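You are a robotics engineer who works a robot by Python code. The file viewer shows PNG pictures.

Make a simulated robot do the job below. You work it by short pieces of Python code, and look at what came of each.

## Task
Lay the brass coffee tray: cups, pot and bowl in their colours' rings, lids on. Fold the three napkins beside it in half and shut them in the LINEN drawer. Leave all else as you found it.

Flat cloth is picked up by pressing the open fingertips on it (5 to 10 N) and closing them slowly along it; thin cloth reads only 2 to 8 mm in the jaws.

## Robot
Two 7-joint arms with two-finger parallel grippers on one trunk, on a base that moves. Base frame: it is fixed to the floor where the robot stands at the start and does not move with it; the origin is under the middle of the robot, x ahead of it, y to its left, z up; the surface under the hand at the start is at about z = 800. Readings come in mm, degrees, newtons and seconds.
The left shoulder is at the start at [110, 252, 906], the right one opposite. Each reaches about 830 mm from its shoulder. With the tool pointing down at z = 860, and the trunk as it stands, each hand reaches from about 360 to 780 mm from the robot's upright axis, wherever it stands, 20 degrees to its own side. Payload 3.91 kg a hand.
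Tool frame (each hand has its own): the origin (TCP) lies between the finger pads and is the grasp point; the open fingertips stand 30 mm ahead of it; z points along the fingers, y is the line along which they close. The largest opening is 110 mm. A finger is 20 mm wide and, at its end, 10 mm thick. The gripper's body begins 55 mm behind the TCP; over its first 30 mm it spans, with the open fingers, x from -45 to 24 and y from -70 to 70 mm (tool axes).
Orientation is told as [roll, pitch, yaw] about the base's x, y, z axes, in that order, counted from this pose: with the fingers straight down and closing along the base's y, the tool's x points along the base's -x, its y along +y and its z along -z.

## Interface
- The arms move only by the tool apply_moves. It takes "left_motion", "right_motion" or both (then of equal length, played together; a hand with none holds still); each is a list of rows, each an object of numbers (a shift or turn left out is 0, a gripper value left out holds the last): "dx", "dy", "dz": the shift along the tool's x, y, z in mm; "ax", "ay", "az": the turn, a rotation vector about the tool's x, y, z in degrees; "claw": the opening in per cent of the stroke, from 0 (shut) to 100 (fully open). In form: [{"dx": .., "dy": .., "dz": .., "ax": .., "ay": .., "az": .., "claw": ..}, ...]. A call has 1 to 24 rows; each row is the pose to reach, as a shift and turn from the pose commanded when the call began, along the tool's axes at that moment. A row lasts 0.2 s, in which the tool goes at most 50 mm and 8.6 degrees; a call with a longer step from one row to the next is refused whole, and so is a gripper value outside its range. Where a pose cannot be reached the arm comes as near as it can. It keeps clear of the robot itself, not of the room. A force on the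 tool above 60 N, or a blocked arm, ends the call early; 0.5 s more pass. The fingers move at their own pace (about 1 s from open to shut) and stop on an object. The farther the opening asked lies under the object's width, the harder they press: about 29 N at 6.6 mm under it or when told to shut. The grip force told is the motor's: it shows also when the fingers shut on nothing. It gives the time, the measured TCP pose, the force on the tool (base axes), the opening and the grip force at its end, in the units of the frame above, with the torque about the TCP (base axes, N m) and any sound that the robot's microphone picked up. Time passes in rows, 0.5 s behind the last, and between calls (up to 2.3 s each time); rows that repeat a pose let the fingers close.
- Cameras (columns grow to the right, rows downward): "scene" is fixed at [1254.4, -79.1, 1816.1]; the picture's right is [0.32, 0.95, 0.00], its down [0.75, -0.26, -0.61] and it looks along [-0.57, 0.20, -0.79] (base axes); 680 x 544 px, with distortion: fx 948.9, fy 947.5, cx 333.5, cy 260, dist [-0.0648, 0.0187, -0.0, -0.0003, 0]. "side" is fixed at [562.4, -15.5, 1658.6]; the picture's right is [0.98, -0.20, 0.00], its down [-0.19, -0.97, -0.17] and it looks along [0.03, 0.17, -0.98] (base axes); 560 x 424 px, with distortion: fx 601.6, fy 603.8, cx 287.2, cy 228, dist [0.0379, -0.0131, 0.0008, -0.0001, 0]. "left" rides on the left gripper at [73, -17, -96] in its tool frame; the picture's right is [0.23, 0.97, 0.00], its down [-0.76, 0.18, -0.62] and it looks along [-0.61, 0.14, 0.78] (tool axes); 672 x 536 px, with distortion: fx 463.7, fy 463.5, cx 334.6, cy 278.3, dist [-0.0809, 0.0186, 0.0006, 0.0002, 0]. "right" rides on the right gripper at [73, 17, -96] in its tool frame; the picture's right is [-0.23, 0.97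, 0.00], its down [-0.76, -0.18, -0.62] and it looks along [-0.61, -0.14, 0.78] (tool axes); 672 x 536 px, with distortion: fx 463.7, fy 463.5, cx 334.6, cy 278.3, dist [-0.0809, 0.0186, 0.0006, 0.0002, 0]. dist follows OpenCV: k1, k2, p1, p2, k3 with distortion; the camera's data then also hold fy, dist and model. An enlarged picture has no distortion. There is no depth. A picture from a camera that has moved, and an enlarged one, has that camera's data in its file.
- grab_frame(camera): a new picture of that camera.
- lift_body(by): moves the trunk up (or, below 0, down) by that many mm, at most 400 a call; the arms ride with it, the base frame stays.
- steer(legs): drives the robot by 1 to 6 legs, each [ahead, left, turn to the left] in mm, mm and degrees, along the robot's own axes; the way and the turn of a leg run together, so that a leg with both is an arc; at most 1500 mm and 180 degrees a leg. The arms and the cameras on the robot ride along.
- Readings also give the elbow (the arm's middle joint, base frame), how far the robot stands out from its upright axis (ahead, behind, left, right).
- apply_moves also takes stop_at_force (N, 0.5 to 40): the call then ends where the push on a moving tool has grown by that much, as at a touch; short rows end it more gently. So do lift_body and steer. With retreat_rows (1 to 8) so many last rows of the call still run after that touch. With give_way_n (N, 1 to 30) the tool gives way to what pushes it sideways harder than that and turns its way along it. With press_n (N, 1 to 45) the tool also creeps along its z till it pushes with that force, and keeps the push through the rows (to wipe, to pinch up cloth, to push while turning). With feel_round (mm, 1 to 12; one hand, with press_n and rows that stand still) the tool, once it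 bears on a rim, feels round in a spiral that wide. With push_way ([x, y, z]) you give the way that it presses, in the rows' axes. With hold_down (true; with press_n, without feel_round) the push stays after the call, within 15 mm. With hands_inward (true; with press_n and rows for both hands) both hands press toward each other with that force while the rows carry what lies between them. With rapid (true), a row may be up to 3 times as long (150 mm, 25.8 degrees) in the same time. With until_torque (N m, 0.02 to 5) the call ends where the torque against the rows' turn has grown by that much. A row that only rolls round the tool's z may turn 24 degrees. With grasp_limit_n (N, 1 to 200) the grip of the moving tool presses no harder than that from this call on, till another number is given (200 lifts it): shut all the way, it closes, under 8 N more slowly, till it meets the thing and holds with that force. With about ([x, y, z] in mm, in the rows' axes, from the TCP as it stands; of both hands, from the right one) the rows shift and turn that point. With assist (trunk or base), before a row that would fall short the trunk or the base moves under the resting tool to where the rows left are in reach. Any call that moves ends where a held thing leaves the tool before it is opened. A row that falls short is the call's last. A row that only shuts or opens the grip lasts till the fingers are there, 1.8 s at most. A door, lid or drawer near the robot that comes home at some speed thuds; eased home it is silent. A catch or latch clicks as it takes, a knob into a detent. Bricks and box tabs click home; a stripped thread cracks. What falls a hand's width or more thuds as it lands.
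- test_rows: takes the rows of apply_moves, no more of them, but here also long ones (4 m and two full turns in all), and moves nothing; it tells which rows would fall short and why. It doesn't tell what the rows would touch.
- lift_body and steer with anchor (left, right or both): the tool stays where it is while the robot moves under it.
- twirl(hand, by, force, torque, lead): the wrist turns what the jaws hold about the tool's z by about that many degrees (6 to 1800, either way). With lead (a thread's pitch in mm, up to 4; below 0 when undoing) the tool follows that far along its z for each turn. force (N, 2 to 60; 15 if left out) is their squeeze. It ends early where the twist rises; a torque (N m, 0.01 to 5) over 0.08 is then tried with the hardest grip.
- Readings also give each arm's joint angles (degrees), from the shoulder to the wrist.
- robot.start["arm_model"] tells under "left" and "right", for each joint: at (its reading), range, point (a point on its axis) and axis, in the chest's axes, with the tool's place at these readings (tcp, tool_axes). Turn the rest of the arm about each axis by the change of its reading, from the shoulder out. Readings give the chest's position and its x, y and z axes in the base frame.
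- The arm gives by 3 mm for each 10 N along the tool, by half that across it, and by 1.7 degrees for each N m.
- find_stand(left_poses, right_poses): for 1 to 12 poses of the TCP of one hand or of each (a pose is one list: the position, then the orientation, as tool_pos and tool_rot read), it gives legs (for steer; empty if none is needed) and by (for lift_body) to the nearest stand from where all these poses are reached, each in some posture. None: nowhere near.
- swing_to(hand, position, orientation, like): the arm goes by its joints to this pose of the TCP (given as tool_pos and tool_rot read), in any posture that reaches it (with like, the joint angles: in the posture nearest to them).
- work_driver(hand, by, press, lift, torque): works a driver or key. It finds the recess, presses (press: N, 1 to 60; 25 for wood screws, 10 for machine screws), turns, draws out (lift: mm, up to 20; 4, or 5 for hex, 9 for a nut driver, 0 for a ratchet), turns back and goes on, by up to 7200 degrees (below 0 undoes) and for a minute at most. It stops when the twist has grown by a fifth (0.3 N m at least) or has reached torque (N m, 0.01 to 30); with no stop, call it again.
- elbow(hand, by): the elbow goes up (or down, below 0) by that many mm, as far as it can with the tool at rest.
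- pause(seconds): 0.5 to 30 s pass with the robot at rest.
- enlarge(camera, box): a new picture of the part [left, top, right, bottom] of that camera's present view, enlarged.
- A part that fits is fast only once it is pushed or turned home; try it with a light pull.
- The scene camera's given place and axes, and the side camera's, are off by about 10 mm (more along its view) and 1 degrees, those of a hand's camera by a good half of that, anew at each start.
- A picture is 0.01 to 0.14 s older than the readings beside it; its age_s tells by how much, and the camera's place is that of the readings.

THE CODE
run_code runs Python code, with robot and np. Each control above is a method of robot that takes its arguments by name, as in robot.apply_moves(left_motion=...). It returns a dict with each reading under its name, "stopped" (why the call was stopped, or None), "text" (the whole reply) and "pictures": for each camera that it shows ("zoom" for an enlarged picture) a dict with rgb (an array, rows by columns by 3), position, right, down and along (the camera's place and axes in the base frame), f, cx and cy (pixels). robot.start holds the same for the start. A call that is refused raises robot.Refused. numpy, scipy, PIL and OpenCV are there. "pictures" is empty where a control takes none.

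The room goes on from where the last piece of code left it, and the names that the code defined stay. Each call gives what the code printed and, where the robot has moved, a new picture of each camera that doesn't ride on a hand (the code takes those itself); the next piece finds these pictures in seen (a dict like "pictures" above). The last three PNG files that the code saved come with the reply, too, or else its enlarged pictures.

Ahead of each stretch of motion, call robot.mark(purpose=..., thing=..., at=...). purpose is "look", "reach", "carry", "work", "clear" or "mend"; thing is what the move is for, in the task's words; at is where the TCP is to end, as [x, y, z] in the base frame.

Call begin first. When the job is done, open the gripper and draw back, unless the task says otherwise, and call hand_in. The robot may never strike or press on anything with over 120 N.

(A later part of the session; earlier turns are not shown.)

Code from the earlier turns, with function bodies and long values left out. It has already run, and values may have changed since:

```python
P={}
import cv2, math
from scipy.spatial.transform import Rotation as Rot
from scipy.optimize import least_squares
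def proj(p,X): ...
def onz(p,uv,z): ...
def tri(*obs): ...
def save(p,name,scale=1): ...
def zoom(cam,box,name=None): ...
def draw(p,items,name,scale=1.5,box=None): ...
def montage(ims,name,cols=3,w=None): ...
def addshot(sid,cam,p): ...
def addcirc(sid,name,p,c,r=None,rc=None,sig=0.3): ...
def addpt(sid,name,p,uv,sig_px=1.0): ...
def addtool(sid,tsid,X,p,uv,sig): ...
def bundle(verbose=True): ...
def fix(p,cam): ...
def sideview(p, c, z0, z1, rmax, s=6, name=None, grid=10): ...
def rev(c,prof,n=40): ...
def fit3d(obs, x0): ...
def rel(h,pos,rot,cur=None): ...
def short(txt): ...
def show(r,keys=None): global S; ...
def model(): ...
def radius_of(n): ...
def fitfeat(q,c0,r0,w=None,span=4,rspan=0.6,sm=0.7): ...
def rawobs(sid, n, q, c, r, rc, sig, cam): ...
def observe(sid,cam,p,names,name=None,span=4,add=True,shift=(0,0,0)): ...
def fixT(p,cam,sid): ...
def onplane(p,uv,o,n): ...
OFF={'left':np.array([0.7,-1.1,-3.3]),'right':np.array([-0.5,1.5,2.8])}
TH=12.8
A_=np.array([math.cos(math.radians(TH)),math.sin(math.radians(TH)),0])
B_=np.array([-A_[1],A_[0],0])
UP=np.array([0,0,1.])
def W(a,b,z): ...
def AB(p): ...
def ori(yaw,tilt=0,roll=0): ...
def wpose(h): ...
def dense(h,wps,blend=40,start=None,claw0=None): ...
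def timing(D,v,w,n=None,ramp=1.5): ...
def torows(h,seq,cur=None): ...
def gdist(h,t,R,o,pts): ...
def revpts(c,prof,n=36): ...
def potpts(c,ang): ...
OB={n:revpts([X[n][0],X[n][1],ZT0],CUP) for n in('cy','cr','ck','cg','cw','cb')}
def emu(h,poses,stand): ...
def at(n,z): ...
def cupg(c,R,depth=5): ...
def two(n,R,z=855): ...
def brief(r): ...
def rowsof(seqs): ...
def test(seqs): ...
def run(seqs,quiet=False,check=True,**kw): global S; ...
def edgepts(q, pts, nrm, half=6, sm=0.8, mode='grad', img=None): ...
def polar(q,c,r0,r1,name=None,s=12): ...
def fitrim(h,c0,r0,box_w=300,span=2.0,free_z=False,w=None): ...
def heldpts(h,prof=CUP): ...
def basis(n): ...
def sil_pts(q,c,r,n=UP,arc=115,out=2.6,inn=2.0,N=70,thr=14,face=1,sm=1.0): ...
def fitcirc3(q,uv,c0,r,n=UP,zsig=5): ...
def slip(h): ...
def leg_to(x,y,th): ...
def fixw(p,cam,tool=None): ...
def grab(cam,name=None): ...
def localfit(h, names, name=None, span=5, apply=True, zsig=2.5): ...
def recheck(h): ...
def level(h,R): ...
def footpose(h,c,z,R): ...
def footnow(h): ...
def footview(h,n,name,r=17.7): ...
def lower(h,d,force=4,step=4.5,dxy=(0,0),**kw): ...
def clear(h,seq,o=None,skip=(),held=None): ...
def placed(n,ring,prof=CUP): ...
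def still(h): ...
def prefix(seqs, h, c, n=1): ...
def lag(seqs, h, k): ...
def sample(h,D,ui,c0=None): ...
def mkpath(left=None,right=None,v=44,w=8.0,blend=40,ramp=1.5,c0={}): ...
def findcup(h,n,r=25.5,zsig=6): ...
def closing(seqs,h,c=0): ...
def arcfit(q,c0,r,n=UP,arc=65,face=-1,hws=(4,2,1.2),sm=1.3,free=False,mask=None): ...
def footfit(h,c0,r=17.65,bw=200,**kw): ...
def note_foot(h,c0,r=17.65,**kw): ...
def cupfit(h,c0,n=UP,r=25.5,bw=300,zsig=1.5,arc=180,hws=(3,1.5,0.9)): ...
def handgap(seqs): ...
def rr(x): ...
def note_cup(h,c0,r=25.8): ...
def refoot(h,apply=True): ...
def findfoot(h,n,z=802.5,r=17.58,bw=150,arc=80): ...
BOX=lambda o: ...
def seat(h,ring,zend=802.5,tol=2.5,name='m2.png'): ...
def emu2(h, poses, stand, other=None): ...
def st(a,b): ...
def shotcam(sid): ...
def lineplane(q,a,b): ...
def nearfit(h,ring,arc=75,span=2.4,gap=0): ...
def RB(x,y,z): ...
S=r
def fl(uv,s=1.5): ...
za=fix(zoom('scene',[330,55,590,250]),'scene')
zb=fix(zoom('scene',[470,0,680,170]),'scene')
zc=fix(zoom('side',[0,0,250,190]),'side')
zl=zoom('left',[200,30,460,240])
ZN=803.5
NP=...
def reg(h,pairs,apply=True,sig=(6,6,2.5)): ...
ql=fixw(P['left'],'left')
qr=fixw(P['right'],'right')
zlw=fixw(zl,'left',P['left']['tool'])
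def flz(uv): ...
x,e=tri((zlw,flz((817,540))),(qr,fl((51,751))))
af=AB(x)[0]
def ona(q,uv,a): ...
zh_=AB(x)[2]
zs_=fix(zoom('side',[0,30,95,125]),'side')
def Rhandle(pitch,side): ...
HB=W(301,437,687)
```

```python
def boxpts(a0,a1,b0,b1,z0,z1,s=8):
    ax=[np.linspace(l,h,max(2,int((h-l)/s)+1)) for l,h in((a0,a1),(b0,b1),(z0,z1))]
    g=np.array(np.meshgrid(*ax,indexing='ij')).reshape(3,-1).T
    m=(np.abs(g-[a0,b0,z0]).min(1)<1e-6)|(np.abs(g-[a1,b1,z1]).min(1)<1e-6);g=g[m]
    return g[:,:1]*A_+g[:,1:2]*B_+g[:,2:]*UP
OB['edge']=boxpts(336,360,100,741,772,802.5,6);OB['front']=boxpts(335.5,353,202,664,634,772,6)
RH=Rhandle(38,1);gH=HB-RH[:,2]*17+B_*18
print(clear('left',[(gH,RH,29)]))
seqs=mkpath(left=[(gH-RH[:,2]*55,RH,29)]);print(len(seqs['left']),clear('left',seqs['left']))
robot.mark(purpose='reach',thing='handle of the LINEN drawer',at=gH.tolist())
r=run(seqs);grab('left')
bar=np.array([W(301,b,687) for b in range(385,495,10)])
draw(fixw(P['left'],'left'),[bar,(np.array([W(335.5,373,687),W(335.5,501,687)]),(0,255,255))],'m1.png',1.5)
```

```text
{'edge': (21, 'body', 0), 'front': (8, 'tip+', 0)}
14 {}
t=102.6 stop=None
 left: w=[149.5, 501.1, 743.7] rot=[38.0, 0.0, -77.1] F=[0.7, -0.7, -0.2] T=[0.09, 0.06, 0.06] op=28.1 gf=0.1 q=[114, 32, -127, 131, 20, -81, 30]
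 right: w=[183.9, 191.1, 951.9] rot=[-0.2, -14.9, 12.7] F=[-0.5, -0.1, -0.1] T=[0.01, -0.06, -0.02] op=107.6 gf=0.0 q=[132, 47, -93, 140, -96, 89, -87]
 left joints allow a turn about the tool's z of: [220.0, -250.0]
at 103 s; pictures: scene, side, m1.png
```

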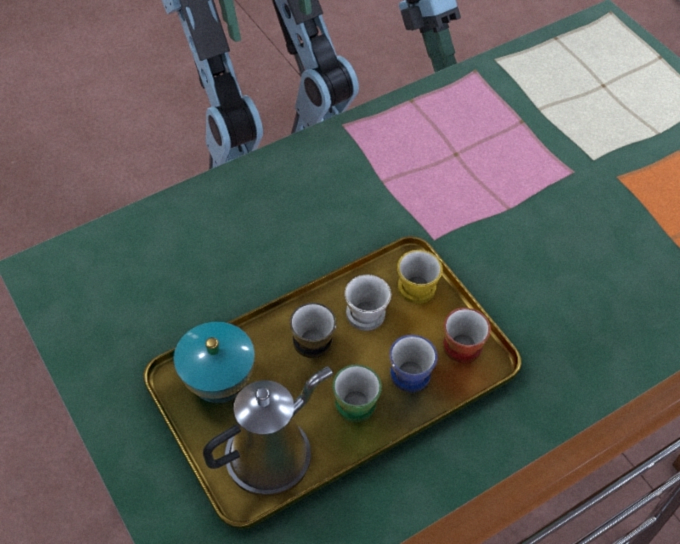

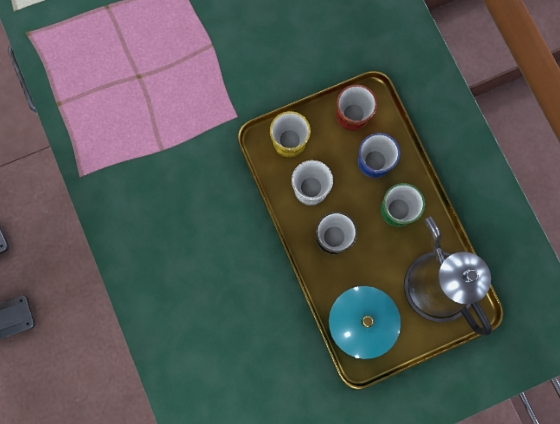

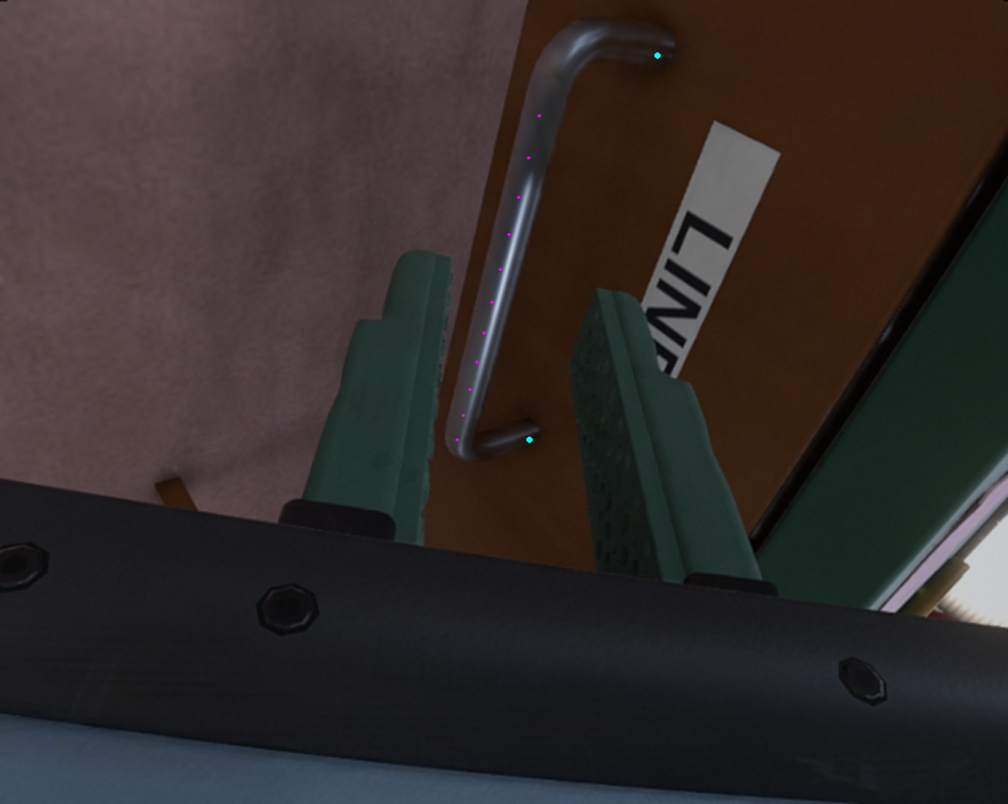

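```python
q=fixw(P['left'],'left')
for u1,u2 in(((237,405),(664,46)),((817,540),(533,429)),((276,294),(779,154)),((278,353),(715,122))):
    x,e=tri((zlw,flz(u1)),(q,np.array(u2)/1.5));print(AB(x),e)
o,n=lineplane(q,np.array([542,120])/1.5,np.array([467,412])/1.5)
print('bar by two planes',AB(onplane(zlw,[flz((300,572)),flz((720,678))],o,n)))
print('bar with side',AB(onplane(zs_,[(131,140),(200,320)],o,n)))
```

```text
[338.  502.6 685.7] [0.7, 0.7]
[339.4 373.1 683.3] [0.9, 0.9]
[336.9 492.1 728. ] [0.2, 0.2]
[336.8 492.1 709. ] [0.4, 0.4]
bar by two planes [[301.6 476.1 687.8]
 [299.5 390.2 690. ]]
bar with side [[301.  471.7 688.5]
 [300.8 390.8 688.8]]
at 103 s; pictures: none, as the robot has not moved
```

```python
HB=W(301.3,437,688);gH=HB-RH[:,2]*17+B_*18
seqs=mkpath(left=[(gH,RH)],v=28)
r=run(closing(seqs,'left'),grasp_limit_n=200)
assert 5<S['left_opening']<14
robot.mark(purpose='work',thing='LINEN drawer',at=(gH-A_*240).tolist())
t,R=wpose('left');tH0=t.copy()
r=run({'left':[(t-A_*d,R,None) for d in(5,10,15,20)]},stop_at_force=32)
```

```text
t=104.3 stop=None
 left: w=[183.6, 507.3, 702.0] rot=[38.0, -0.1, -77.3] F=[2.7, 0.0, 1.7] T=[0.01, -0.04, 0.17] op=9.9 gf=29.1 q=[108, 32, -125, 121, 18, -74, 26]
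 right: w=[184.0, 191.2, 951.9] rot=[-0.2, -14.9, 12.7] F=[-0.6, -0.3, 0.1] T=[0.02, -0.05, -0.02] op=107.6 gf=0.0 q=[132, 47, -93, 140, -96, 89, -87]
 left joints allow a turn about the tool's z of: [220.0, -250.0]
t=105.6 stop=None
 left: w=[165.5, 503.3, 701.7] rot=[38.2, -0.2, -77.1] F=[6.5, -1.0, 1.7] T=[-0.02, -0.07, 0.17] op=9.9 gf=29.1 q=[107, 32, -125, 123, 16, -77, 27]
 right: w=[184.2, 191.1, 951.8] rot=[-0.2, -14.9, 12.7] F=[-0.7, -0.2, 0.0] T=[0.01, -0.07, -0.02] op=107.6 gf=0.2 q=[132, 47, -93, 140, -96, 89, -87]
 left joints allow a turn about the tool's z of: [220.0, -250.0]
at 106 s; pictures: scene, side
```

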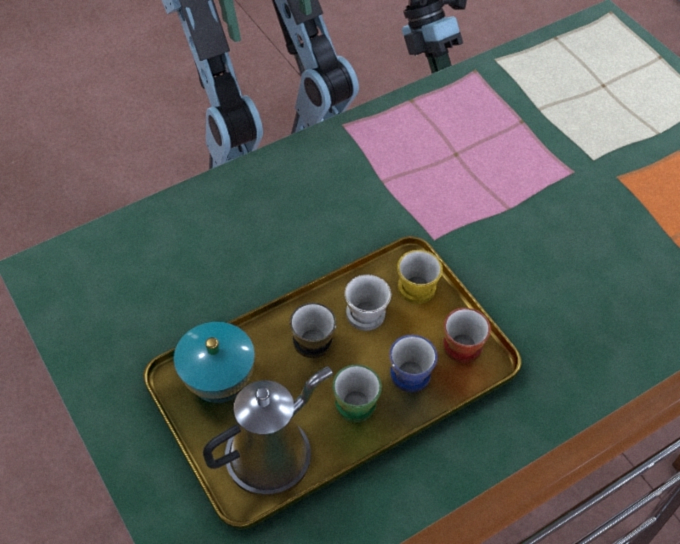

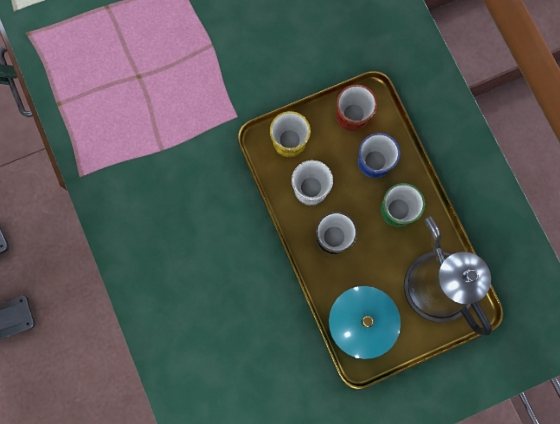

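```python
t,R=wpose('left')
seqs=mkpath(left=[(t-A_*160,R)],v=24);r=run(seqs,give_way_n=8)
t,R=wpose('left');done=(tH0-t)@A_;print('out',done)
if r['stopped'] is None and np.linalg.norm(r['left_force'])<20:
    rest=242-done;r=run({'left':[(t-A_*d,R,None) for d in np.linspace(0,rest,13)[1:]]},stop_at_force=14)
t,R=wpose('left');print('out',(tH0-t)@A_,AB(t));grab('left');grab('right')
montage([P['left']['rgb'],P['right']['rgb'][::-1,::-1]],'m1.png',2)
```

```text
t=107.8 stop=None
 left: w=[9.0, 468.1, 700.9] rot=[38.1, -0.4, -77.2] F=[6.3, -2.8, -4.1] T=[0.0, -0.12, 0.18] op=9.9 gf=29.2 q=[90, 29, -131, 140, -2, -105, 35]
 right: w=[184.3, 191.0, 951.8] rot=[-0.1, -14.9, 12.7] F=[-0.6, -0.3, 0.0] T=[0.03, -0.06, -0.02] op=107.6 gf=0.1 q=[132, 47, -93, 140, -96, 89, -87]
 left joints allow a turn about the tool's z of: [230.0, -220.0]
out 178.94577836843447
t=110.8 stop=None
 left: w=[-52.5, 453.5, 700.7] rot=[38.1, -0.5, -77.1] F=[6.3, -3.6, -3.3] T=[-0.01, -0.02, 0.14] op=9.9 gf=29.3 q=[66, 35, -121, 142, -21, -111, 19]
 right: w=[184.5, 191.0, 951.7] rot=[-0.1, -14.9, 12.7] F=[-0.4, -0.2, 0.0] T=[0.03, -0.04, 0.0] op=107.6 gf=0.1 q=[132, 47, -93, 140, -96, 89, -87]
 left joints allow a turn about the tool's z of: [200.0, -190.0]
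out 242.15207172347084 [ 49.3 453.9 700.7]
at 111 s; pictures: scene, side, m1.png
```

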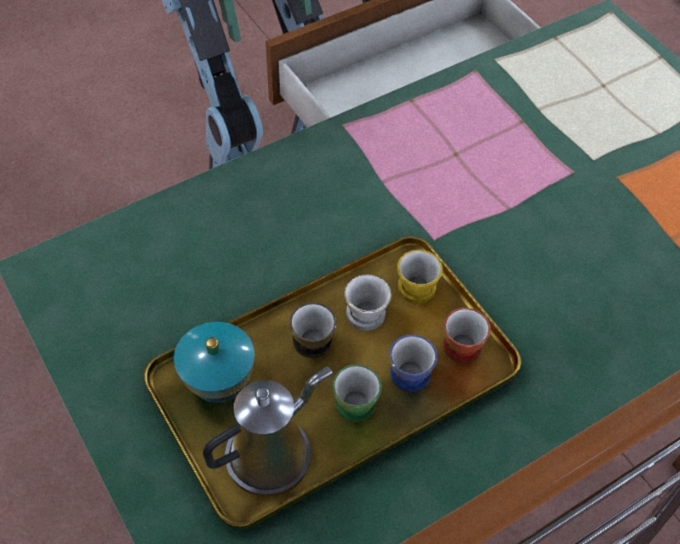

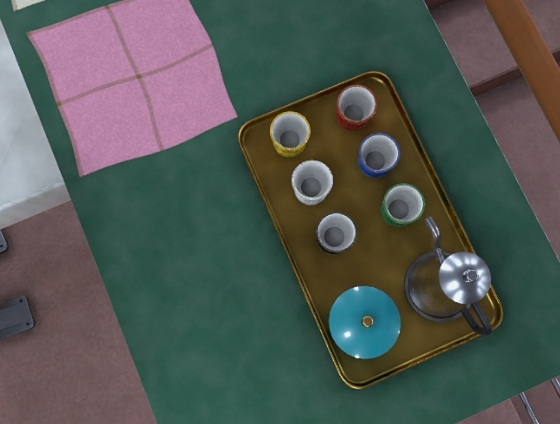

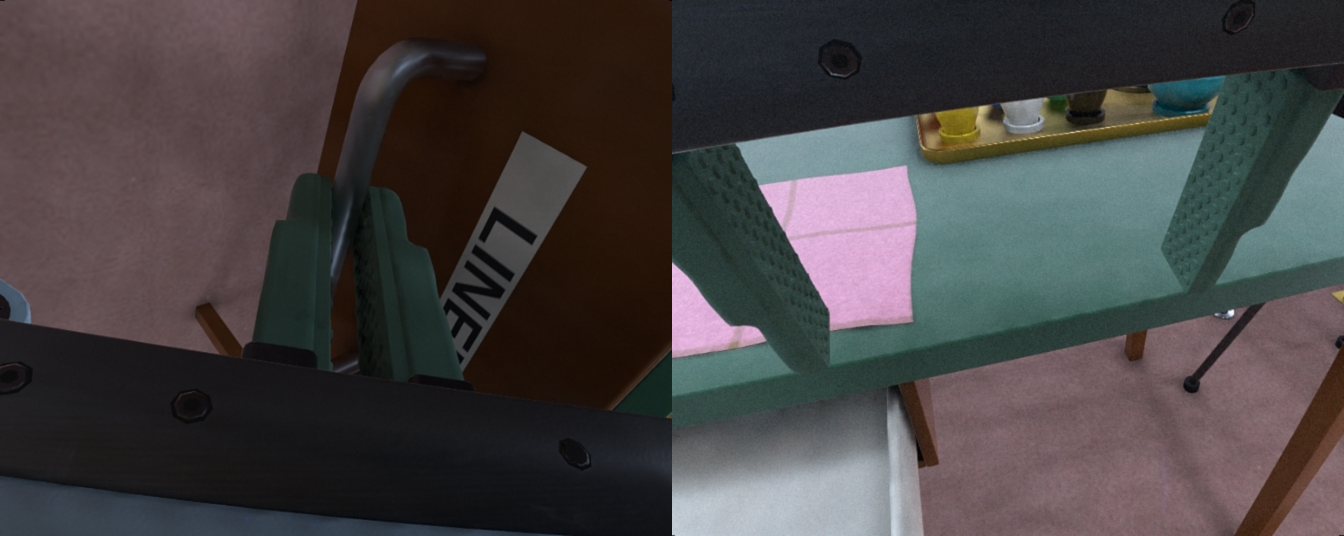

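```python
zd=fix(zoom('scene',[250,0,550,170]),'scene');save(zd,'m1.png',1.8)
ze=fix(zoom('scene',[150,0,350,175]),'scene');save(ze,'m2.png',1.3)
zr=zoom('right',[380,0,672,200]);save(zr,'m3.png',1.3);zrw=fixw(zr,'right',P['right']['tool'])
```

```text
at 111 s; pictures: m1.png, m2.png, m3.png
```

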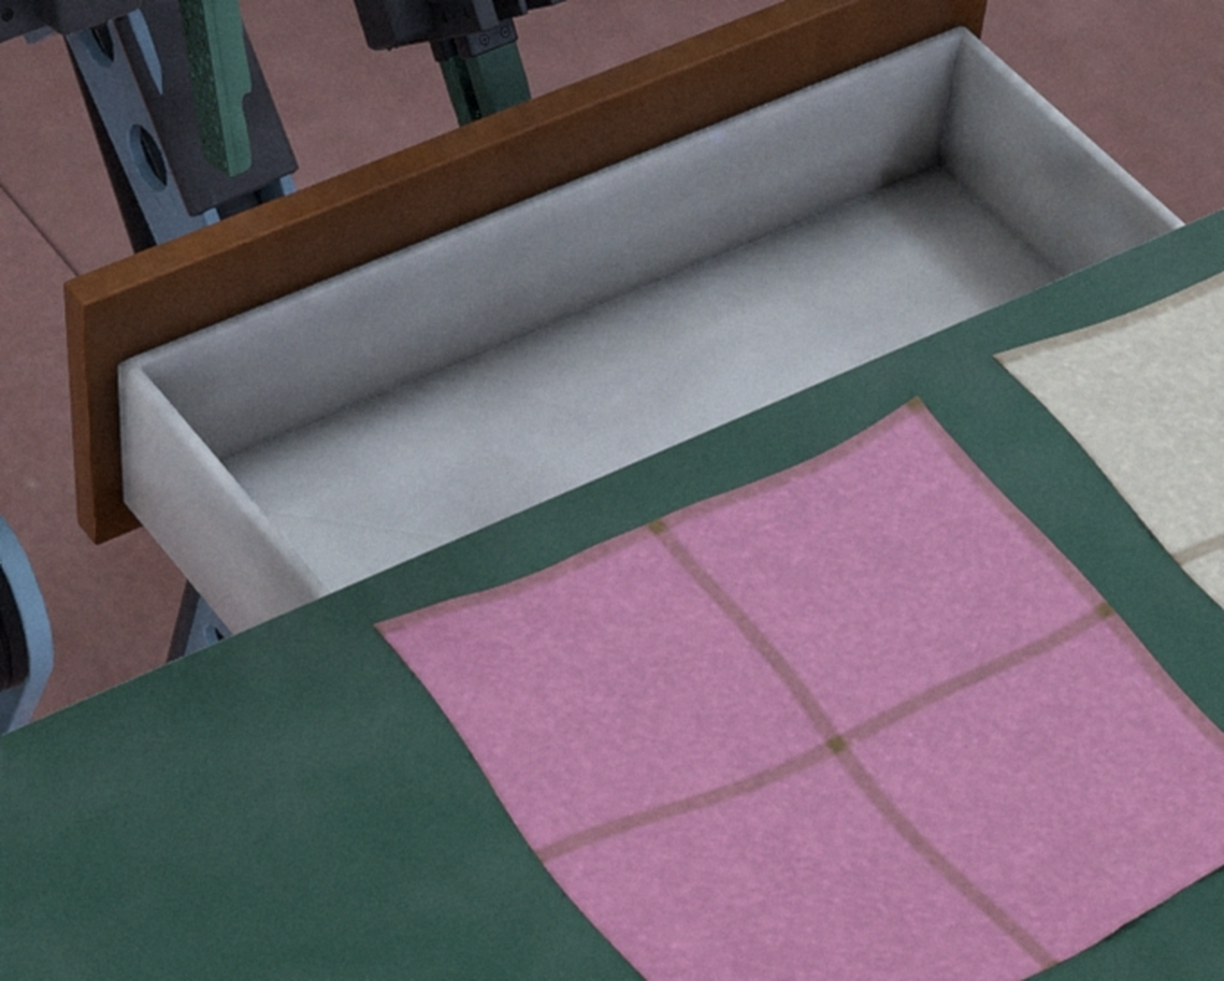

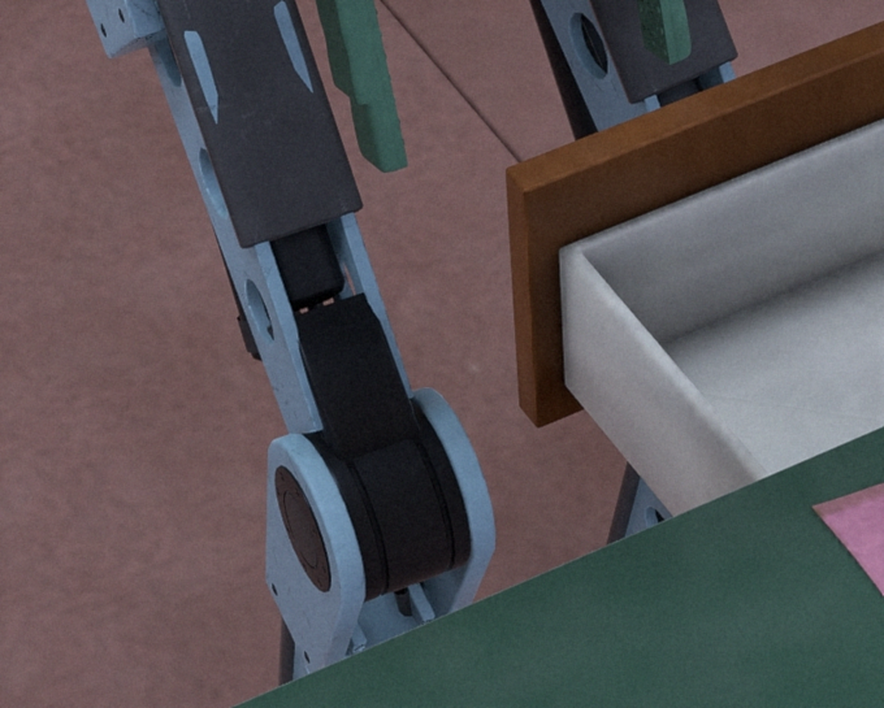

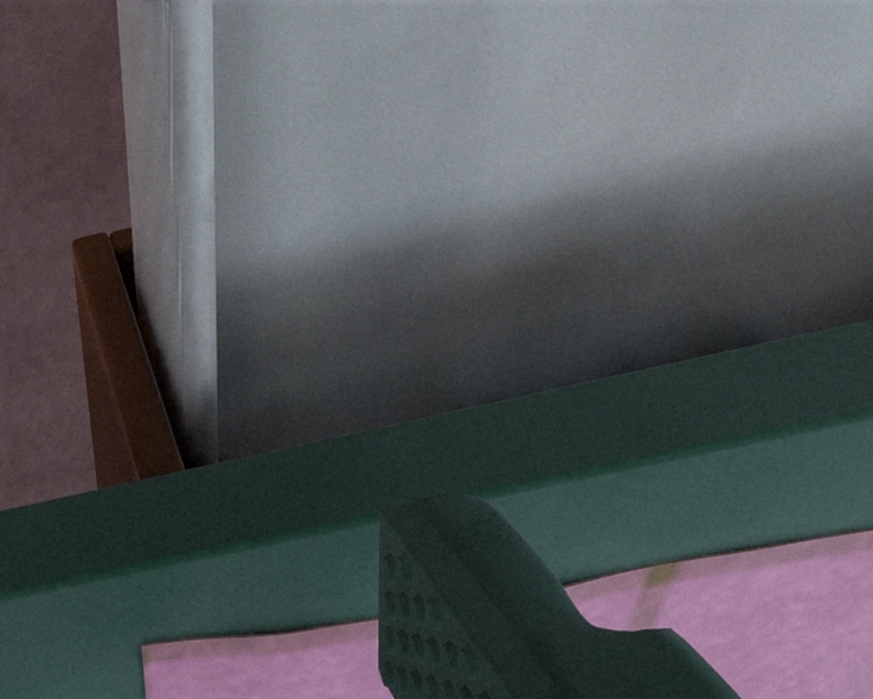

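```python
k=1/1.8
for z in(768,770,772): print(z,'panel top',AB(onz(zd,np.array([(64,284),(82,303)])*k,z)))
print('panel on a=95',ona(zd,np.array([(64,284),(78,522)])*k,95))
for a in(113,115): print(a,'inner face',ona(zd,np.array([(82,303),(96,543),(118,364),(125,500),(965,27)])*k,a))
for a in(121,125): print(a,'box inner',ona(zd,np.array([(140,368),(962,38),(940,162),(222,458)])*k,a))
def onb(q,uv,b): return AB(onplane(q,uv,W(0,b,0),B_))
rb=AB(np.r_[S['robot x, y, heading'][:2],0]+np.r_[OFF['left'][:2],0]);print('robot',rb)
k=1/1.3
for dy in(-110,-115):
    print('thigh centre line',onb(ze,np.array([(228,5),(262,110),(300,228),(330,305),(378,445),(410,520),(420,580)])*k,rb[1]+dy)-[rb[0],0,0])
```

```text
768 panel top [[ 97.  202.5 768. ]
 [111.  203.2 768. ]]
770 panel top [[ 99.1 201.5 770. ]
 [113.1 202.1 770. ]]
772 panel top [[101.2 200.4 772. ]
 [115.1 201.  772. ]]
panel on a=95 [[ 95.  203.6 766. ]
 [ 95.  203.6 631.6]]
113 inner face [[113.  202.2 769.9]
 [113.  202.6 634.3]
 [113.  217.5 730.2]
 [113.  217.9 652.5]
 [113.  661.7 728.6]]
115 inner face [[115.  201.1 771.9]
 [115.  201.6 636.5]
 [115.  216.4 732.2]
 [115.  216.8 654.6]
 [115.  659.8 730.6]]
121 box inner [[121.  223.6 731.3]
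 [121.  653.5 730.9]
 [121.  653.  661.2]
 [121.  262.3 662.1]]
125 box inner [[125.  221.4 735.4]
 [125.  649.8 735. ]
 [125.  649.2 665.5]
 [125.  260.  666.4]]
robot [-157.7  311.2    0. ]
thigh centre line [[-22.5 201.2 665.5]
 [  3.3 201.2 621.1]
 [ 32.9 201.2 569.5]
 [ 59.1 201.2 540.1]
 [ 99.5 201.2 479.1]
 [129.3 201.2 452.2]
 [134.6 201.2 413.8]]
thigh centre line [[-10.2 196.2 675.9]
 [ 15.4 196.2 631.8]
 [ 44.7 196.2 580.7]
 [ 70.7 196.2 551.6]
 [110.8 196.2 491.1]
 [140.2 196.2 464.5]
 [145.5 196.2 426.4]]
at 111 s; pictures: none, as the robot has not moved
```

```python
def emuB(posesL,posesR,stand,pre=True):
    x0,y0,th=stand;Rz=Rot.from_euler('z',-th,degrees=True).as_matrix()
    rx,ry,rh=S['robot x, y, heading'];Rb=Rot.from_euler('z',rh,degrees=True).as_matrix()
    tf=lambda p,R:(Rb@Rz@(np.array(p,float)-[x0,y0,0])+[rx,ry,0],Rb@Rz@R)
    L=[tf(*x) for x in posesL];Rr=[tf(*x) for x in posesR]
    tl,Rl=wpose('left')
    if pre:
        L=[(tl-Rl[:,2]*25+[0,0,30],Rl),(RB(270,170,880),ori(TH-90,0))]+L;Rr=[wpose('right'),(RB(400,-200,960),Rr[0][1])]+Rr
    return robot.test_rows(left_motion=[rel('left',p,R,wpose('left')) for p,R in L],right_motion=[rel('right',p,R,wpose('right')) for p,R in Rr])['text']
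RL=ori(TH-90,0);RRi=ori(TH-90,0);RRo=ori(TH+90,0)
def seq_for(bc,sg,R,a=487,bd=438):
    return [(W(a,bc+sg*97,900),R),(W(a,bc+sg*97,832),R),(W(a,bc+sg*97,955),R),(W(312,bd+sg*97,950),R),(W(312,bd+sg*97,790),R),(W(198,bd+sg*97,697),R),(W(198,bd+sg*97,860),R)]
for a0,b0 in[(-60,450),(-40,450),(-20,450)]:
    for nm,RR_ in(('in',RRi),('out',RRo)):
        for bc in(307,594):
            print((a0,b0),nm,bc,emuB(seq_for(bc,1,RL),seq_for(bc,-1,RR_),st(a0,b0))[:330])
```

```text
(-60, 450) in 307 left hand would fall short: row 1, 2, 3, 9 (row 1: the arm would meet the robot's body; short by 49.0 mm and 0.0 degrees; the last pose is in reach with the trunk moved by 50.0 mm; with assist the robot looks for a place from which the rows are in reach)
right hand would fall short: row 9 (row 9: joint 4 at its end (1 is at the 
(-60, 450) in 594 left hand would fall short: row 1, 2, 3, 4, 5, 6, 7, 9 (row 1: the arm would meet the robot's body; short by 49.0 mm and 0.0 degrees; the last pose is in reach with the trunk moved by 50.0 mm; with assist the robot looks for a place from which the rows are in reach)
right hand would fall short: row 9 (row 9: joint 4 at its end (
(-60, 450) out 307 left hand would fall short: row 1, 2, 3, 9 (row 1: the arm would meet the robot's body; short by 49.0 mm and 0.0 degrees; the last pose is in reach with the trunk moved by 50.0 mm; with assist the robot looks for a place from which the rows are in reach)
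right hand would fall short: row 2, 3, 4, 5, 6, 7, 9 (row 2: joint 7 at its
(-60, 450) out 594 left hand would fall short: row 1, 2, 3, 4, 5, 6, 7, 9 (row 1: the arm would meet the robot's body; short by 49.0 mm and 0.0 degrees; the last pose is in reach with the trunk moved by 50.0 mm; with assist the robot looks for a place from which the rows are in reach)
right hand would fall short: row 2, 3, 4, 5, 6, 7, 9 (row 2: jo
(-40, 450) in 307 left hand would fall short: row 1, 2, 3, 9 (row 1: the arm would meet the robot's body; short by 49.0 mm and 0.0 degrees; the last pose is in reach with the trunk moved by 100.0 mm; with assist the robot looks for a place from which the rows are in reach)
right hand would fall short: row 9 (row 9: joint 4 at its end (1 is at the
(-40, 450) in 594 left hand would fall short: row 1, 2, 3, 4, 5, 6, 7, 9 (row 1: the arm would meet the robot's body; short by 49.0 mm and 0.0 degrees; the last pose is in reach with the trunk moved by 100.0 mm; with assist the robot looks for a place from which the rows are in reach)
right hand would fall short: row 9 (row 9: joint 4 at its end 
(-40, 450) out 307 left hand would fall short: row 1, 2, 3, 9 (row 1: the arm would meet the robot's body; short by 49.0 mm and 0.0 degrees; the last pose is in reach with the trunk moved by 100.0 mm; with assist the robot looks for a place from which the rows are in reach)
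right hand would fall short: row 2, 3, 4, 5, 6, 9 (row 2: joint 7 at its e
(-40, 450) out 594 left hand would fall short: row 1, 2, 3, 4, 5, 6, 7, 9 (row 1: the arm would meet the robot's body; short by 49.0 mm and 0.0 degrees; the last pose is in reach with the trunk moved by 100.0 mm; with assist the robot looks for a place from which the rows are in reach)
right hand would fall short: row 2, 3, 4, 5, 6, 9 (row 2: join
(-20, 450) in 307 left hand would fall short: row 1, 2, 3, 9 (row 1: the arm would meet the robot's body; short by 49.0 mm and 0.0 degrees; the last pose is in reach with the trunk moved by 100.0 mm; with assist the robot looks for a place from which the rows are in reach)
right hand would fall short: row 9 (row 9: joint 4 at its end (1 is at the
(-20, 450) in 594 left hand would fall short: row 1, 2, 3, 4, 5, 6, 7, 8, 9 (row 1: the arm would meet the robot's body; short by 49.0 mm and 0.0 degrees; the last pose is in reach with the trunk moved by 100.0 mm; with assist the robot looks for a place from which the rows are in reach)
right hand would fall short: row 9 (row 9: joint 4 at its e
(-20, 450) out 307 left hand would fall short: row 1, 2, 3, 9 (row 1: the arm would meet the robot's body; short by 49.0 mm and 0.0 degrees; the last pose is in reach with the trunk moved by 100.0 mm; with assist the robot looks for a place from which the rows are in reach)
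right hand would fall short: row 2, 3, 4, 5, 6, 9 (row 2: joint 7 at its e
(-20, 450) out 594 left hand would fall short: row 1, 2, 3, 4, 5, 6, 7, 8, 9 (row 1: the arm would meet the robot's body; short by 49.0 mm and 0.0 degrees; the last pose is in reach with the trunk moved by 100.0 mm; with assist the robot looks for a place from which the rows are in reach)
right hand would fall short: row 2, 3, 4, 5, 6, 9 (row 2: j
at 111 s; pictures: scene, side
```

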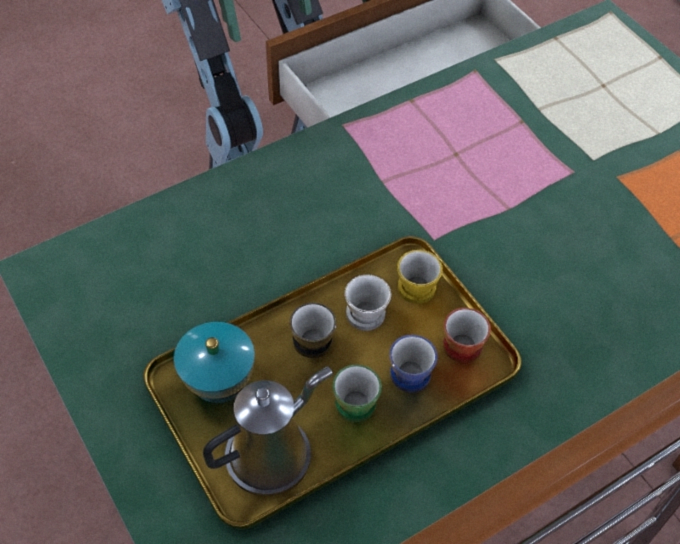

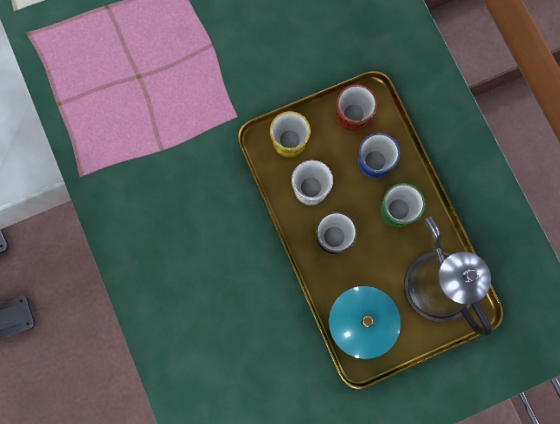

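```python
import re
def summ(txt):
    if 'every row is in reach' in txt and 'fall short' not in txt: return 'ok'
    out=[]
    for line in txt.split('\n'):
        m=re.match(r'(\w+) hand would fall short: row ([\d, ]+) \((.*)',line)
        if m:
            why=re.search(r'row \d+: ([^;]*); short by ([\d.]+) mm and ([\d.]+)',m.group(3))
            out.append(f"{m.group(1)[0]}[{m.group(2)}] {why.group(1)[:34]} {why.group(2)}/{why.group(3)}")
    return ' | '.join(out)
OB['front']=boxpts(96,114,202,676,634,770.5,5)
OB['box']=np.vstack([boxpts(114,337,215,223,655,732,7),boxpts(114,337,653,661,655,732,7),boxpts(114,122,215,661,655,732,7)])
OB['bar']=np.array([W(59.2+5*math.cos(u),b,687+5*math.sin(u)) for u in np.linspace(0,6.28,10) for b in range(373,502,4)])
tl,Rl=wpose('left');print(AB(tl),S['left_elbow'])
for nm,wp in dict(
 a=[(tl+UP*24-A_*6,Rl,30),(tl+UP*130-A_*6,Rl,30),(W(170,470,900),RL,50)],
 b=[(tl+UP*24-A_*6+B_*10,Rl,30),(tl+UP*110-A_*12+B_*0,Rhandle(20,1),30),(W(170,470,880),RL,50)],
 c=[(tl+UP*24-A_*6,Rl,30),(tl+UP*110-A_*8-B_*40,Rhandle(15,1),30),(W(170,430,880),RL,50)],
 d=[(tl+UP*22-A_*7,Rhandle(34,1),30),(tl+UP*110+A_*5-B_*20,Rhandle(10,1),30),(W(170,430,880),RL,50)]).items():
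    seqs=mkpath(left=wp,blend=[8,40],c0={'left':30},v=20)
    print(nm,len(seqs['left']),summ(test(seqs)),clear('left',seqs['left'],o=30))
```

```text
[ 49.3 453.9 700.7] [-101.9, 732.0, 846.0]
a 15 l[2, 3, 4, 5, 6, 7, 8, 9, 10, 11, 12, 13, 14, 15] joint 4 at its end (1 is at the sh 21.0/0.0 {'front': (10, 'tip+', 0), 'box': (28, 'tip+', 0), 'bar': (5, 'tip-', 1)}
b 15 l[2, 3, 4, 5, 6, 7, 8, 9, 10, 11, 12, 13, 14, 15] joint 4 at its end (1 is at the sh 19.0/0.0 {'front': (10, 'tip+', 0), 'box': (28, 'tip+', 0), 'bar': (4, 'tip-', 1)}
c 15 l[2, 3, 4, 5, 6, 7, 8, 9, 10, 11, 12, 13, 14, 15] joint 4 at its end (1 is at the sh 20.0/0.0 {'front': (10, 'tip+', 0), 'box': (28, 'tip+', 0), 'bar': (5, 'tip-', 1)}
d 14 l[2, 3, 4, 5, 6, 7, 8, 9, 10, 11, 12, 13, 14] joint 4 at its end (1 is at the sh 19.0/3.0 {'front': (9, 'tip+', 5), 'box': (29, 'tip+', 0), 'bar': (8, 'tip-', 1)}
at 111 s; pictures: scene, side
```

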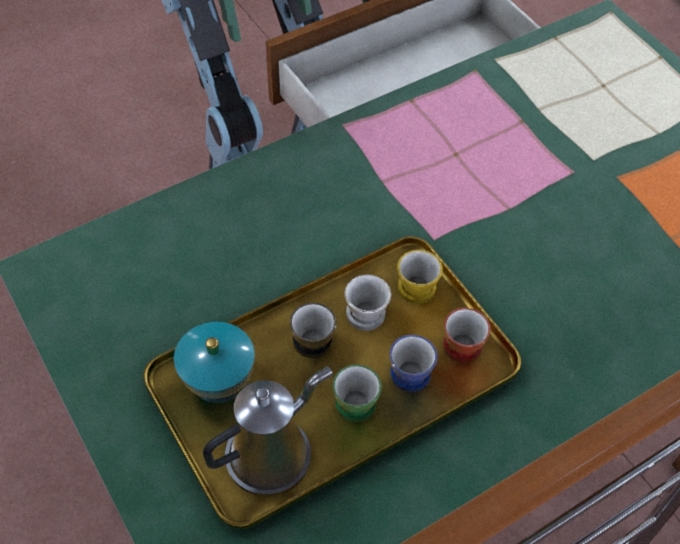

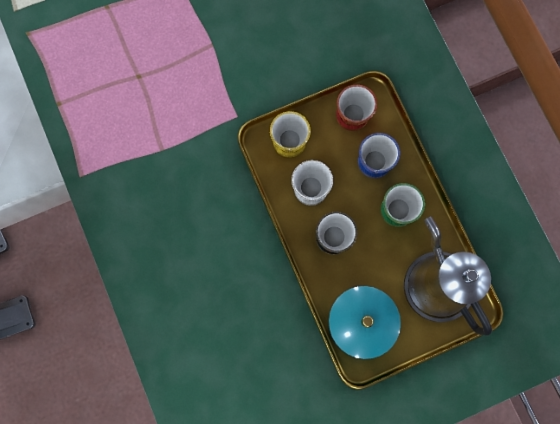

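```python
AM=robot.start['arm_model']
def fk(h,q):
    m=AM[h];T=np.eye(4);pts=[]
    for i in range(7):
        p=np.array(m['point'][i]);a=np.array(m['axis'][i]);Rj=Rot.from_rotvec(a/np.linalg.norm(a)*math.radians(q[i]-m['at'][i])).as_matrix()
        pts.append(T[:3,:3]@p+T[:3,3]);Tj=np.eye(4);Tj[:3,:3]=Rj;Tj[:3,3]=p-Rj@p;T=T@Tj
    return np.array(pts),T[:3,:3]@np.array(m['tcp'])+T[:3,3],T[:3,:3]@np.array(m['tool_axes']).T
q=list(S['left_joint angles'])
for q4 in(140,142,144): q[3]=q4;pts,_,_=fk('left',q);print(q4,np.linalg.norm(pts[5]-pts[1]))
pts,tcp,Rt=fk('left',S['left_joint angles']);print('wrist in tool',Rt.T@(pts[5]-tcp))
def shoulder(h): return np.array(S['chest position'])+np.array(S['chest axes']).T@np.array([20,252 if h=='left' else -252,0])+OFF[h]
def wd(h,p,R): return np.linalg.norm(p-R[:,2]*190-shoulder(h))
print(wd('left',tl,Rl),AB(shoulder('left')))
for nm,wp in dict(
 a=[(tl+UP*22-A_*7-B_*40,Rl,30),(tl+UP*70+A_*2-B_*110,Rhandle(15,1),30),(tl+UP*125+A_*30-B_*140,Rhandle(0,1),30),(W(200,400,880),RL,50)],
 b=[(tl+UP*22-A_*7-B_*40,Rhandle(30,1),30),(tl+UP*70-A_*5-B_*130,Rhandle(8,1),30),(tl+UP*115+A_*10-B_*160,Rhandle(0,1),30),(W(200,380,880),RL,50)],
 c=[(tl+UP*22-A_*7-B_*40,Rhandle(30,1),30),(tl+UP*60-A_*25-B_*100,Rhandle(0,1),30),(tl+UP*110-A_*5-B_*120,Rhandle(-12,1),30),(W(200,400,880),RL,50)]).items():
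    seqs=mkpath(left=wp,blend=[8,30,30],c0={'left':30},v=20)
    print(nm,len(seqs['left']),[round(wd('left',p,R)) for p,R,_ in seqs['left']],summ(test(seqs)),clear('left',seqs['left'],o=30))
```

```text
140 276.31058697842604
142 266.1850173468084
144 255.98270505380827
wrist in tool [  -0.   -0. -190.]
263.9841914416939 [ -86.6  563.7 1090.1]
a 19 [263, 263, 264, 258, 257, 261, 268, 277, 287, 299, 307, 307, 308, 309, 312, 317, 322, 328, 331] l[2, 3, 4, 5, 6, 7, 8, 9, 10, 11, 12, 13, 14, 15, 16, 17, 18, 19] the arm would meet the robot's bod 17.0/0.0 {'front': (2, 'tip+', 8), 'box': (28, 'tip+', 0), 'bar': (5, 'tip-', 2)}
b 21 [262, 257, 255, 255, 258, 265, 274, 285, 295, 304, 313, 316, 315, 315, 316, 319, 322, 327, 333, 339, 341] l[3, 5, 6, 7, 8, 9, 10, 11, 12, 13, 14, 15, 16, 17, 18, 19, 20, 21] joint 4, 6 at its end (1 is at the 10.0/2.0 {'front': (10, 'tip+', 0), 'box': (28, 'tip+', 0), 'bar': (7, 'tip-', 1)}
c 20 [262, 257, 255, 251, 253, 261, 272, 281, 290, 300, 301, 301, 303, 305, 309, 313, 317, 323, 328, 331] l[3, 4, 5, 6, 7, 8, 9, 10, 11, 12, 13, 14, 15, 16, 17, 18, 19, 20] joint 4, 6 at its end (1 is at the 10.0/2.0 {'front': (10, 'tip+', 0), 'box': (28, 'tip+', 0), 'bar': (7, 'tip-', 1)}
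at 111 s; pictures: scene, side
```

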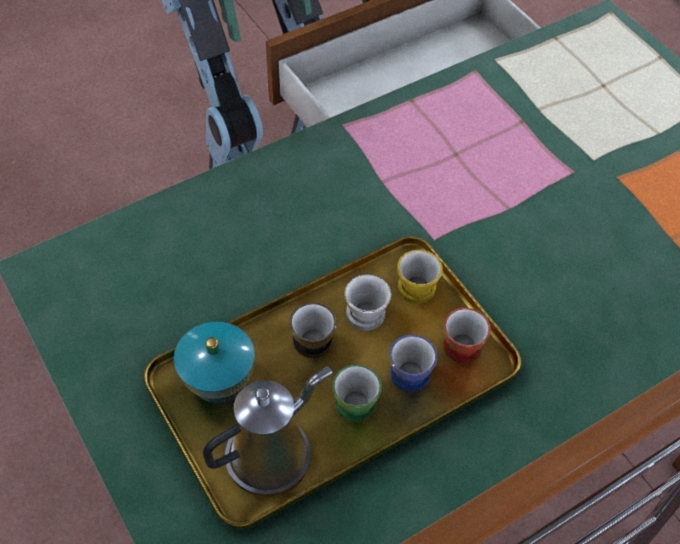

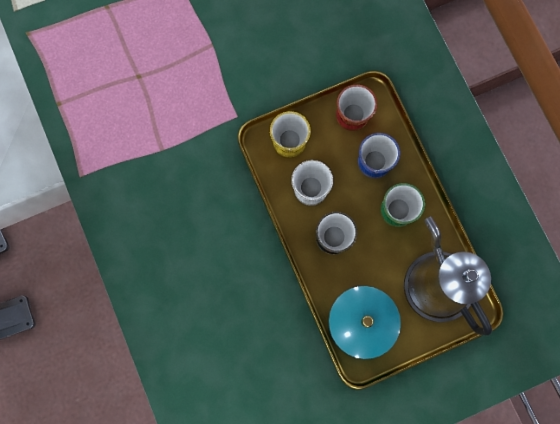

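```python
p=tl-A_*3+UP*1
print(clear('left',[(p+UP*u,Rl,37) for u in range(0,111,3)]))
robot.mark(purpose='clear',thing='handle of the LINEN drawer',at=(p+UP*110).tolist())
r=run({'left':[(tl,Rl,26),(p,Rl,37)]})
r=robot.lift_body(by=110);S=r;brief(r);print(r['chest position'],r['chest axes'],AB(wpose('left')[0]))
```

```text
{'front': (9, 'tip+', 25), 'box': (27, 'tip+', 13), 'bar': (4, 'tip-', 6)}
t=112.3 stop=None
 left: w=[-57.2, 453.7, 702.5] rot=[37.8, 0.2, -77.1] F=[0.9, -0.8, -0.6] T=[0.12, 0.03, 0.06] op=36.9 gf=0.0 q=[64, 35, -120, 143, -22, -112, 17]
 right: w=[184.0, 191.3, 951.8] rot=[-0.2, -14.9, 12.7] F=[-0.4, -0.1, -0.1] T=[0.02, -0.06, -0.02] op=107.6 gf=0.0 q=[132, 47, -93, 140, -96, 89, -87]
 left joints allow a turn about the tool's z of: [200.0, -90.0]
t=113.3 stop=the arm was blocked (arm near the robot's body); the commanded pose is now the measured one
 left: w=[-55.5, 453.5, 719.8] rot=[38.1, -0.1, -77.0] F=[0.8, -0.6, -0.2] T=[0.1, 0.07, 0.04] op=36.9 gf=0.1 q=[56, 38, -112, 143, -26, -109, 10]
 right: w=[184.2, 191.0, 969.8] rot=[-0.1, -15.0, 12.6] F=[-0.6, 0.1, -0.1] T=[-0.01, -0.06, -0.02] op=107.6 gf=0.0 q=[125, 47, -86, 140, -96, 93, -88]
 stops so far: 1
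[-178.0, 283.2, 1113.4] [[0.8485, 0.1936, -0.4925], [-0.2224, 0.975, 0.0], [0.4801, 0.1096, 0.8703]] [ 46.4 454.5 719.8]
at 113 s; pictures: scene, side
```

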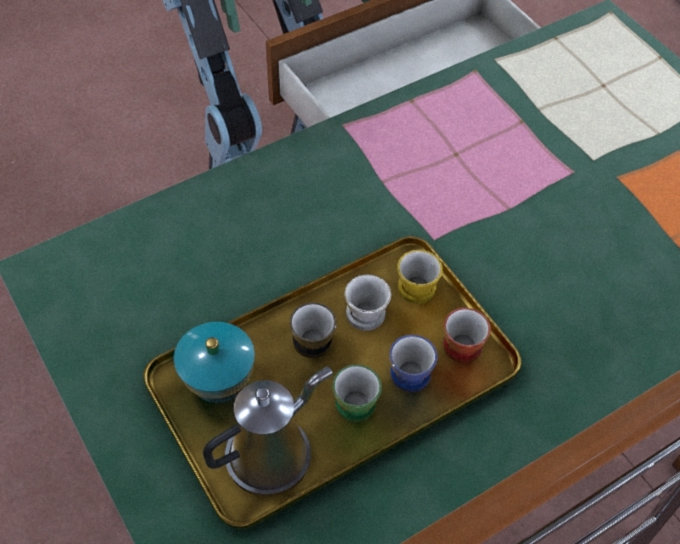

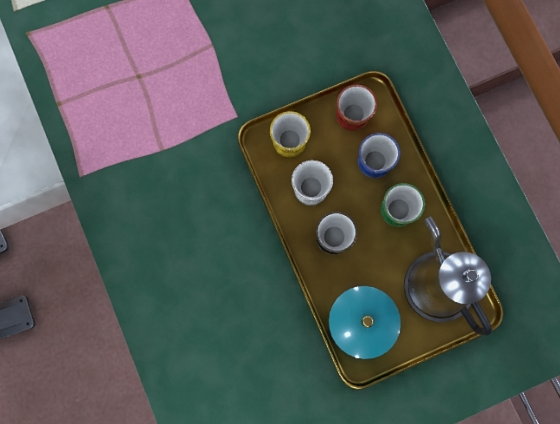

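```python
grab('left','m1.png')
tl,Rl=wpose('left');rb=AB(np.r_[S['robot x, y, heading'][:2],0]+np.r_[OFF['left'][:2],0]);print(rb)
dB=W(-110,450-rb[1],0)
print(clear('left',[(tl+dB*s,Rl,37) for s in np.linspace(0,1,40)]))
for nm,wp in dict(a=[(tl+A_*70+UP*15,Rl),(tl+A_*115+UP*100,Rhandle(15,1)),(tl+A_*260+UP*190-B_*60,RL,50)],
                  b=[(tl+A_*60+UP*5,Rl),(tl+A_*100+UP*90,Rhandle(10,1)),(tl+A_*260+UP*190-B_*60,RL,50)]).items():
    seqs=mkpath(left=wp,blend=40,v=36)
    print(nm,len(seqs['left']),[round(wd('left',p,R)) for p,R,_ in seqs['left']],summ(test(seqs)),clear('left',[(p+dB,R,c) for p,R,c in seqs['left']]))
```

```text
[-157.7  311.2    0. ]
{'front': (9, 'tip+', 0), 'box': (27, 'tip+', 0), 'bar': (4, 'tip-', 0)}
a 12 [258, 258, 251, 241, 240, 258, 282, 314, 348, 384, 418, 431] l[3, 4, 5, 6, 7, 8, 9, 10, 11] joint 4 at its end (1 is at the sh 22.0/1.0 {'front': (21, 'tip+', 4)}
b 13 [260, 261, 252, 243, 240, 253, 272, 297, 326, 357, 389, 419, 431] l[3, 4, 5, 6, 7, 8, 9, 10] joint 4 at its end (1 is at the sh 9.0/1.0 {'front': (26, 'tip+', 6)}
at 113 s; pictures: scene, side, m1.png
```

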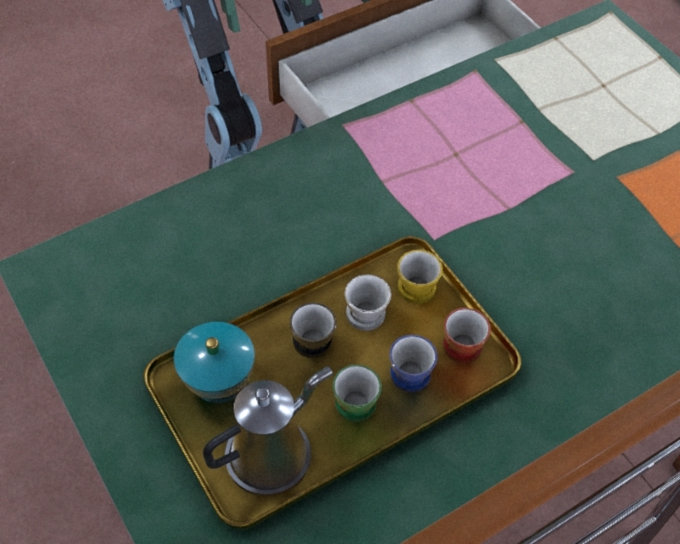

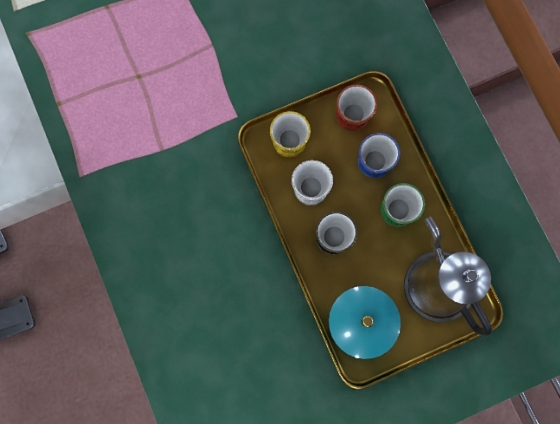

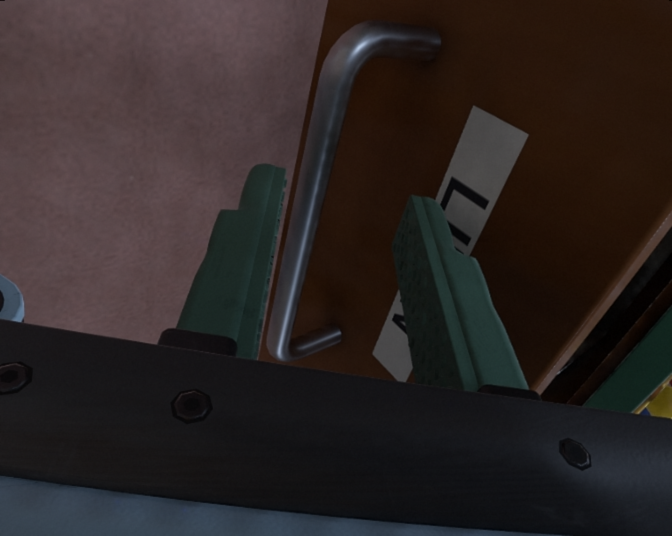

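```python
dB=W(-135,450-rb[1],0);A0=-45
def cur_of(p,a0=A0,b0=450):  # where a point wanted at stand (a0,b0) lies relative to the robot now
    rb=AB(np.r_[S['robot x, y, heading'][:2],0]+np.r_[OFF['left'][:2],0]);return p+W(rb[0]-a0,rb[1]-b0,0)
hl=cur_of(W(486,307+97,905));hr=cur_of(W(484,307-97,905))
for nm,wp in dict(a=[(tl+A_*100-B_*35,Rl),(tl+A_*135+UP*95-B_*100,Rhandle(12,1)),(hl,RL,50)],
                  b=[(tl+A_*90-B_*20,Rl),(tl+A_*130+UP*95-B_*120,Rhandle(8,1)),(hl,RL,50)]).items():
    seqs=mkpath(left=wp,right=[(hr,RRi,50)],blend=40,v=36)
    print(nm,len(seqs['left']),[round(wd('left',p,R)) for p,R,_ in seqs['left']],summ(test(seqs)),clear('left',[(p+dB,R,c) for p,R,c in seqs['left']]),handgap(seqs))
```

```text
a 14 [262, 272, 286, 293, 295, 308, 335, 364, 397, 432, 467, 504, 538, 551] ok {'front': (21, 'tip+', 6)} [263, 241, 218, 185, 147, 115, 88, 71, 59, 50, 43, 39, 37, 37]
b 15 [261, 269, 280, 285, 290, 306, 331, 360, 388, 417, 447, 478, 510, 540, 551] ok {'front': (25, 'tip+', 7)} [264, 246, 225, 190, 151, 117, 86, 63, 51, 44, 39, 37, 36, 36, 37]
at 113 s; pictures: scene, side
```

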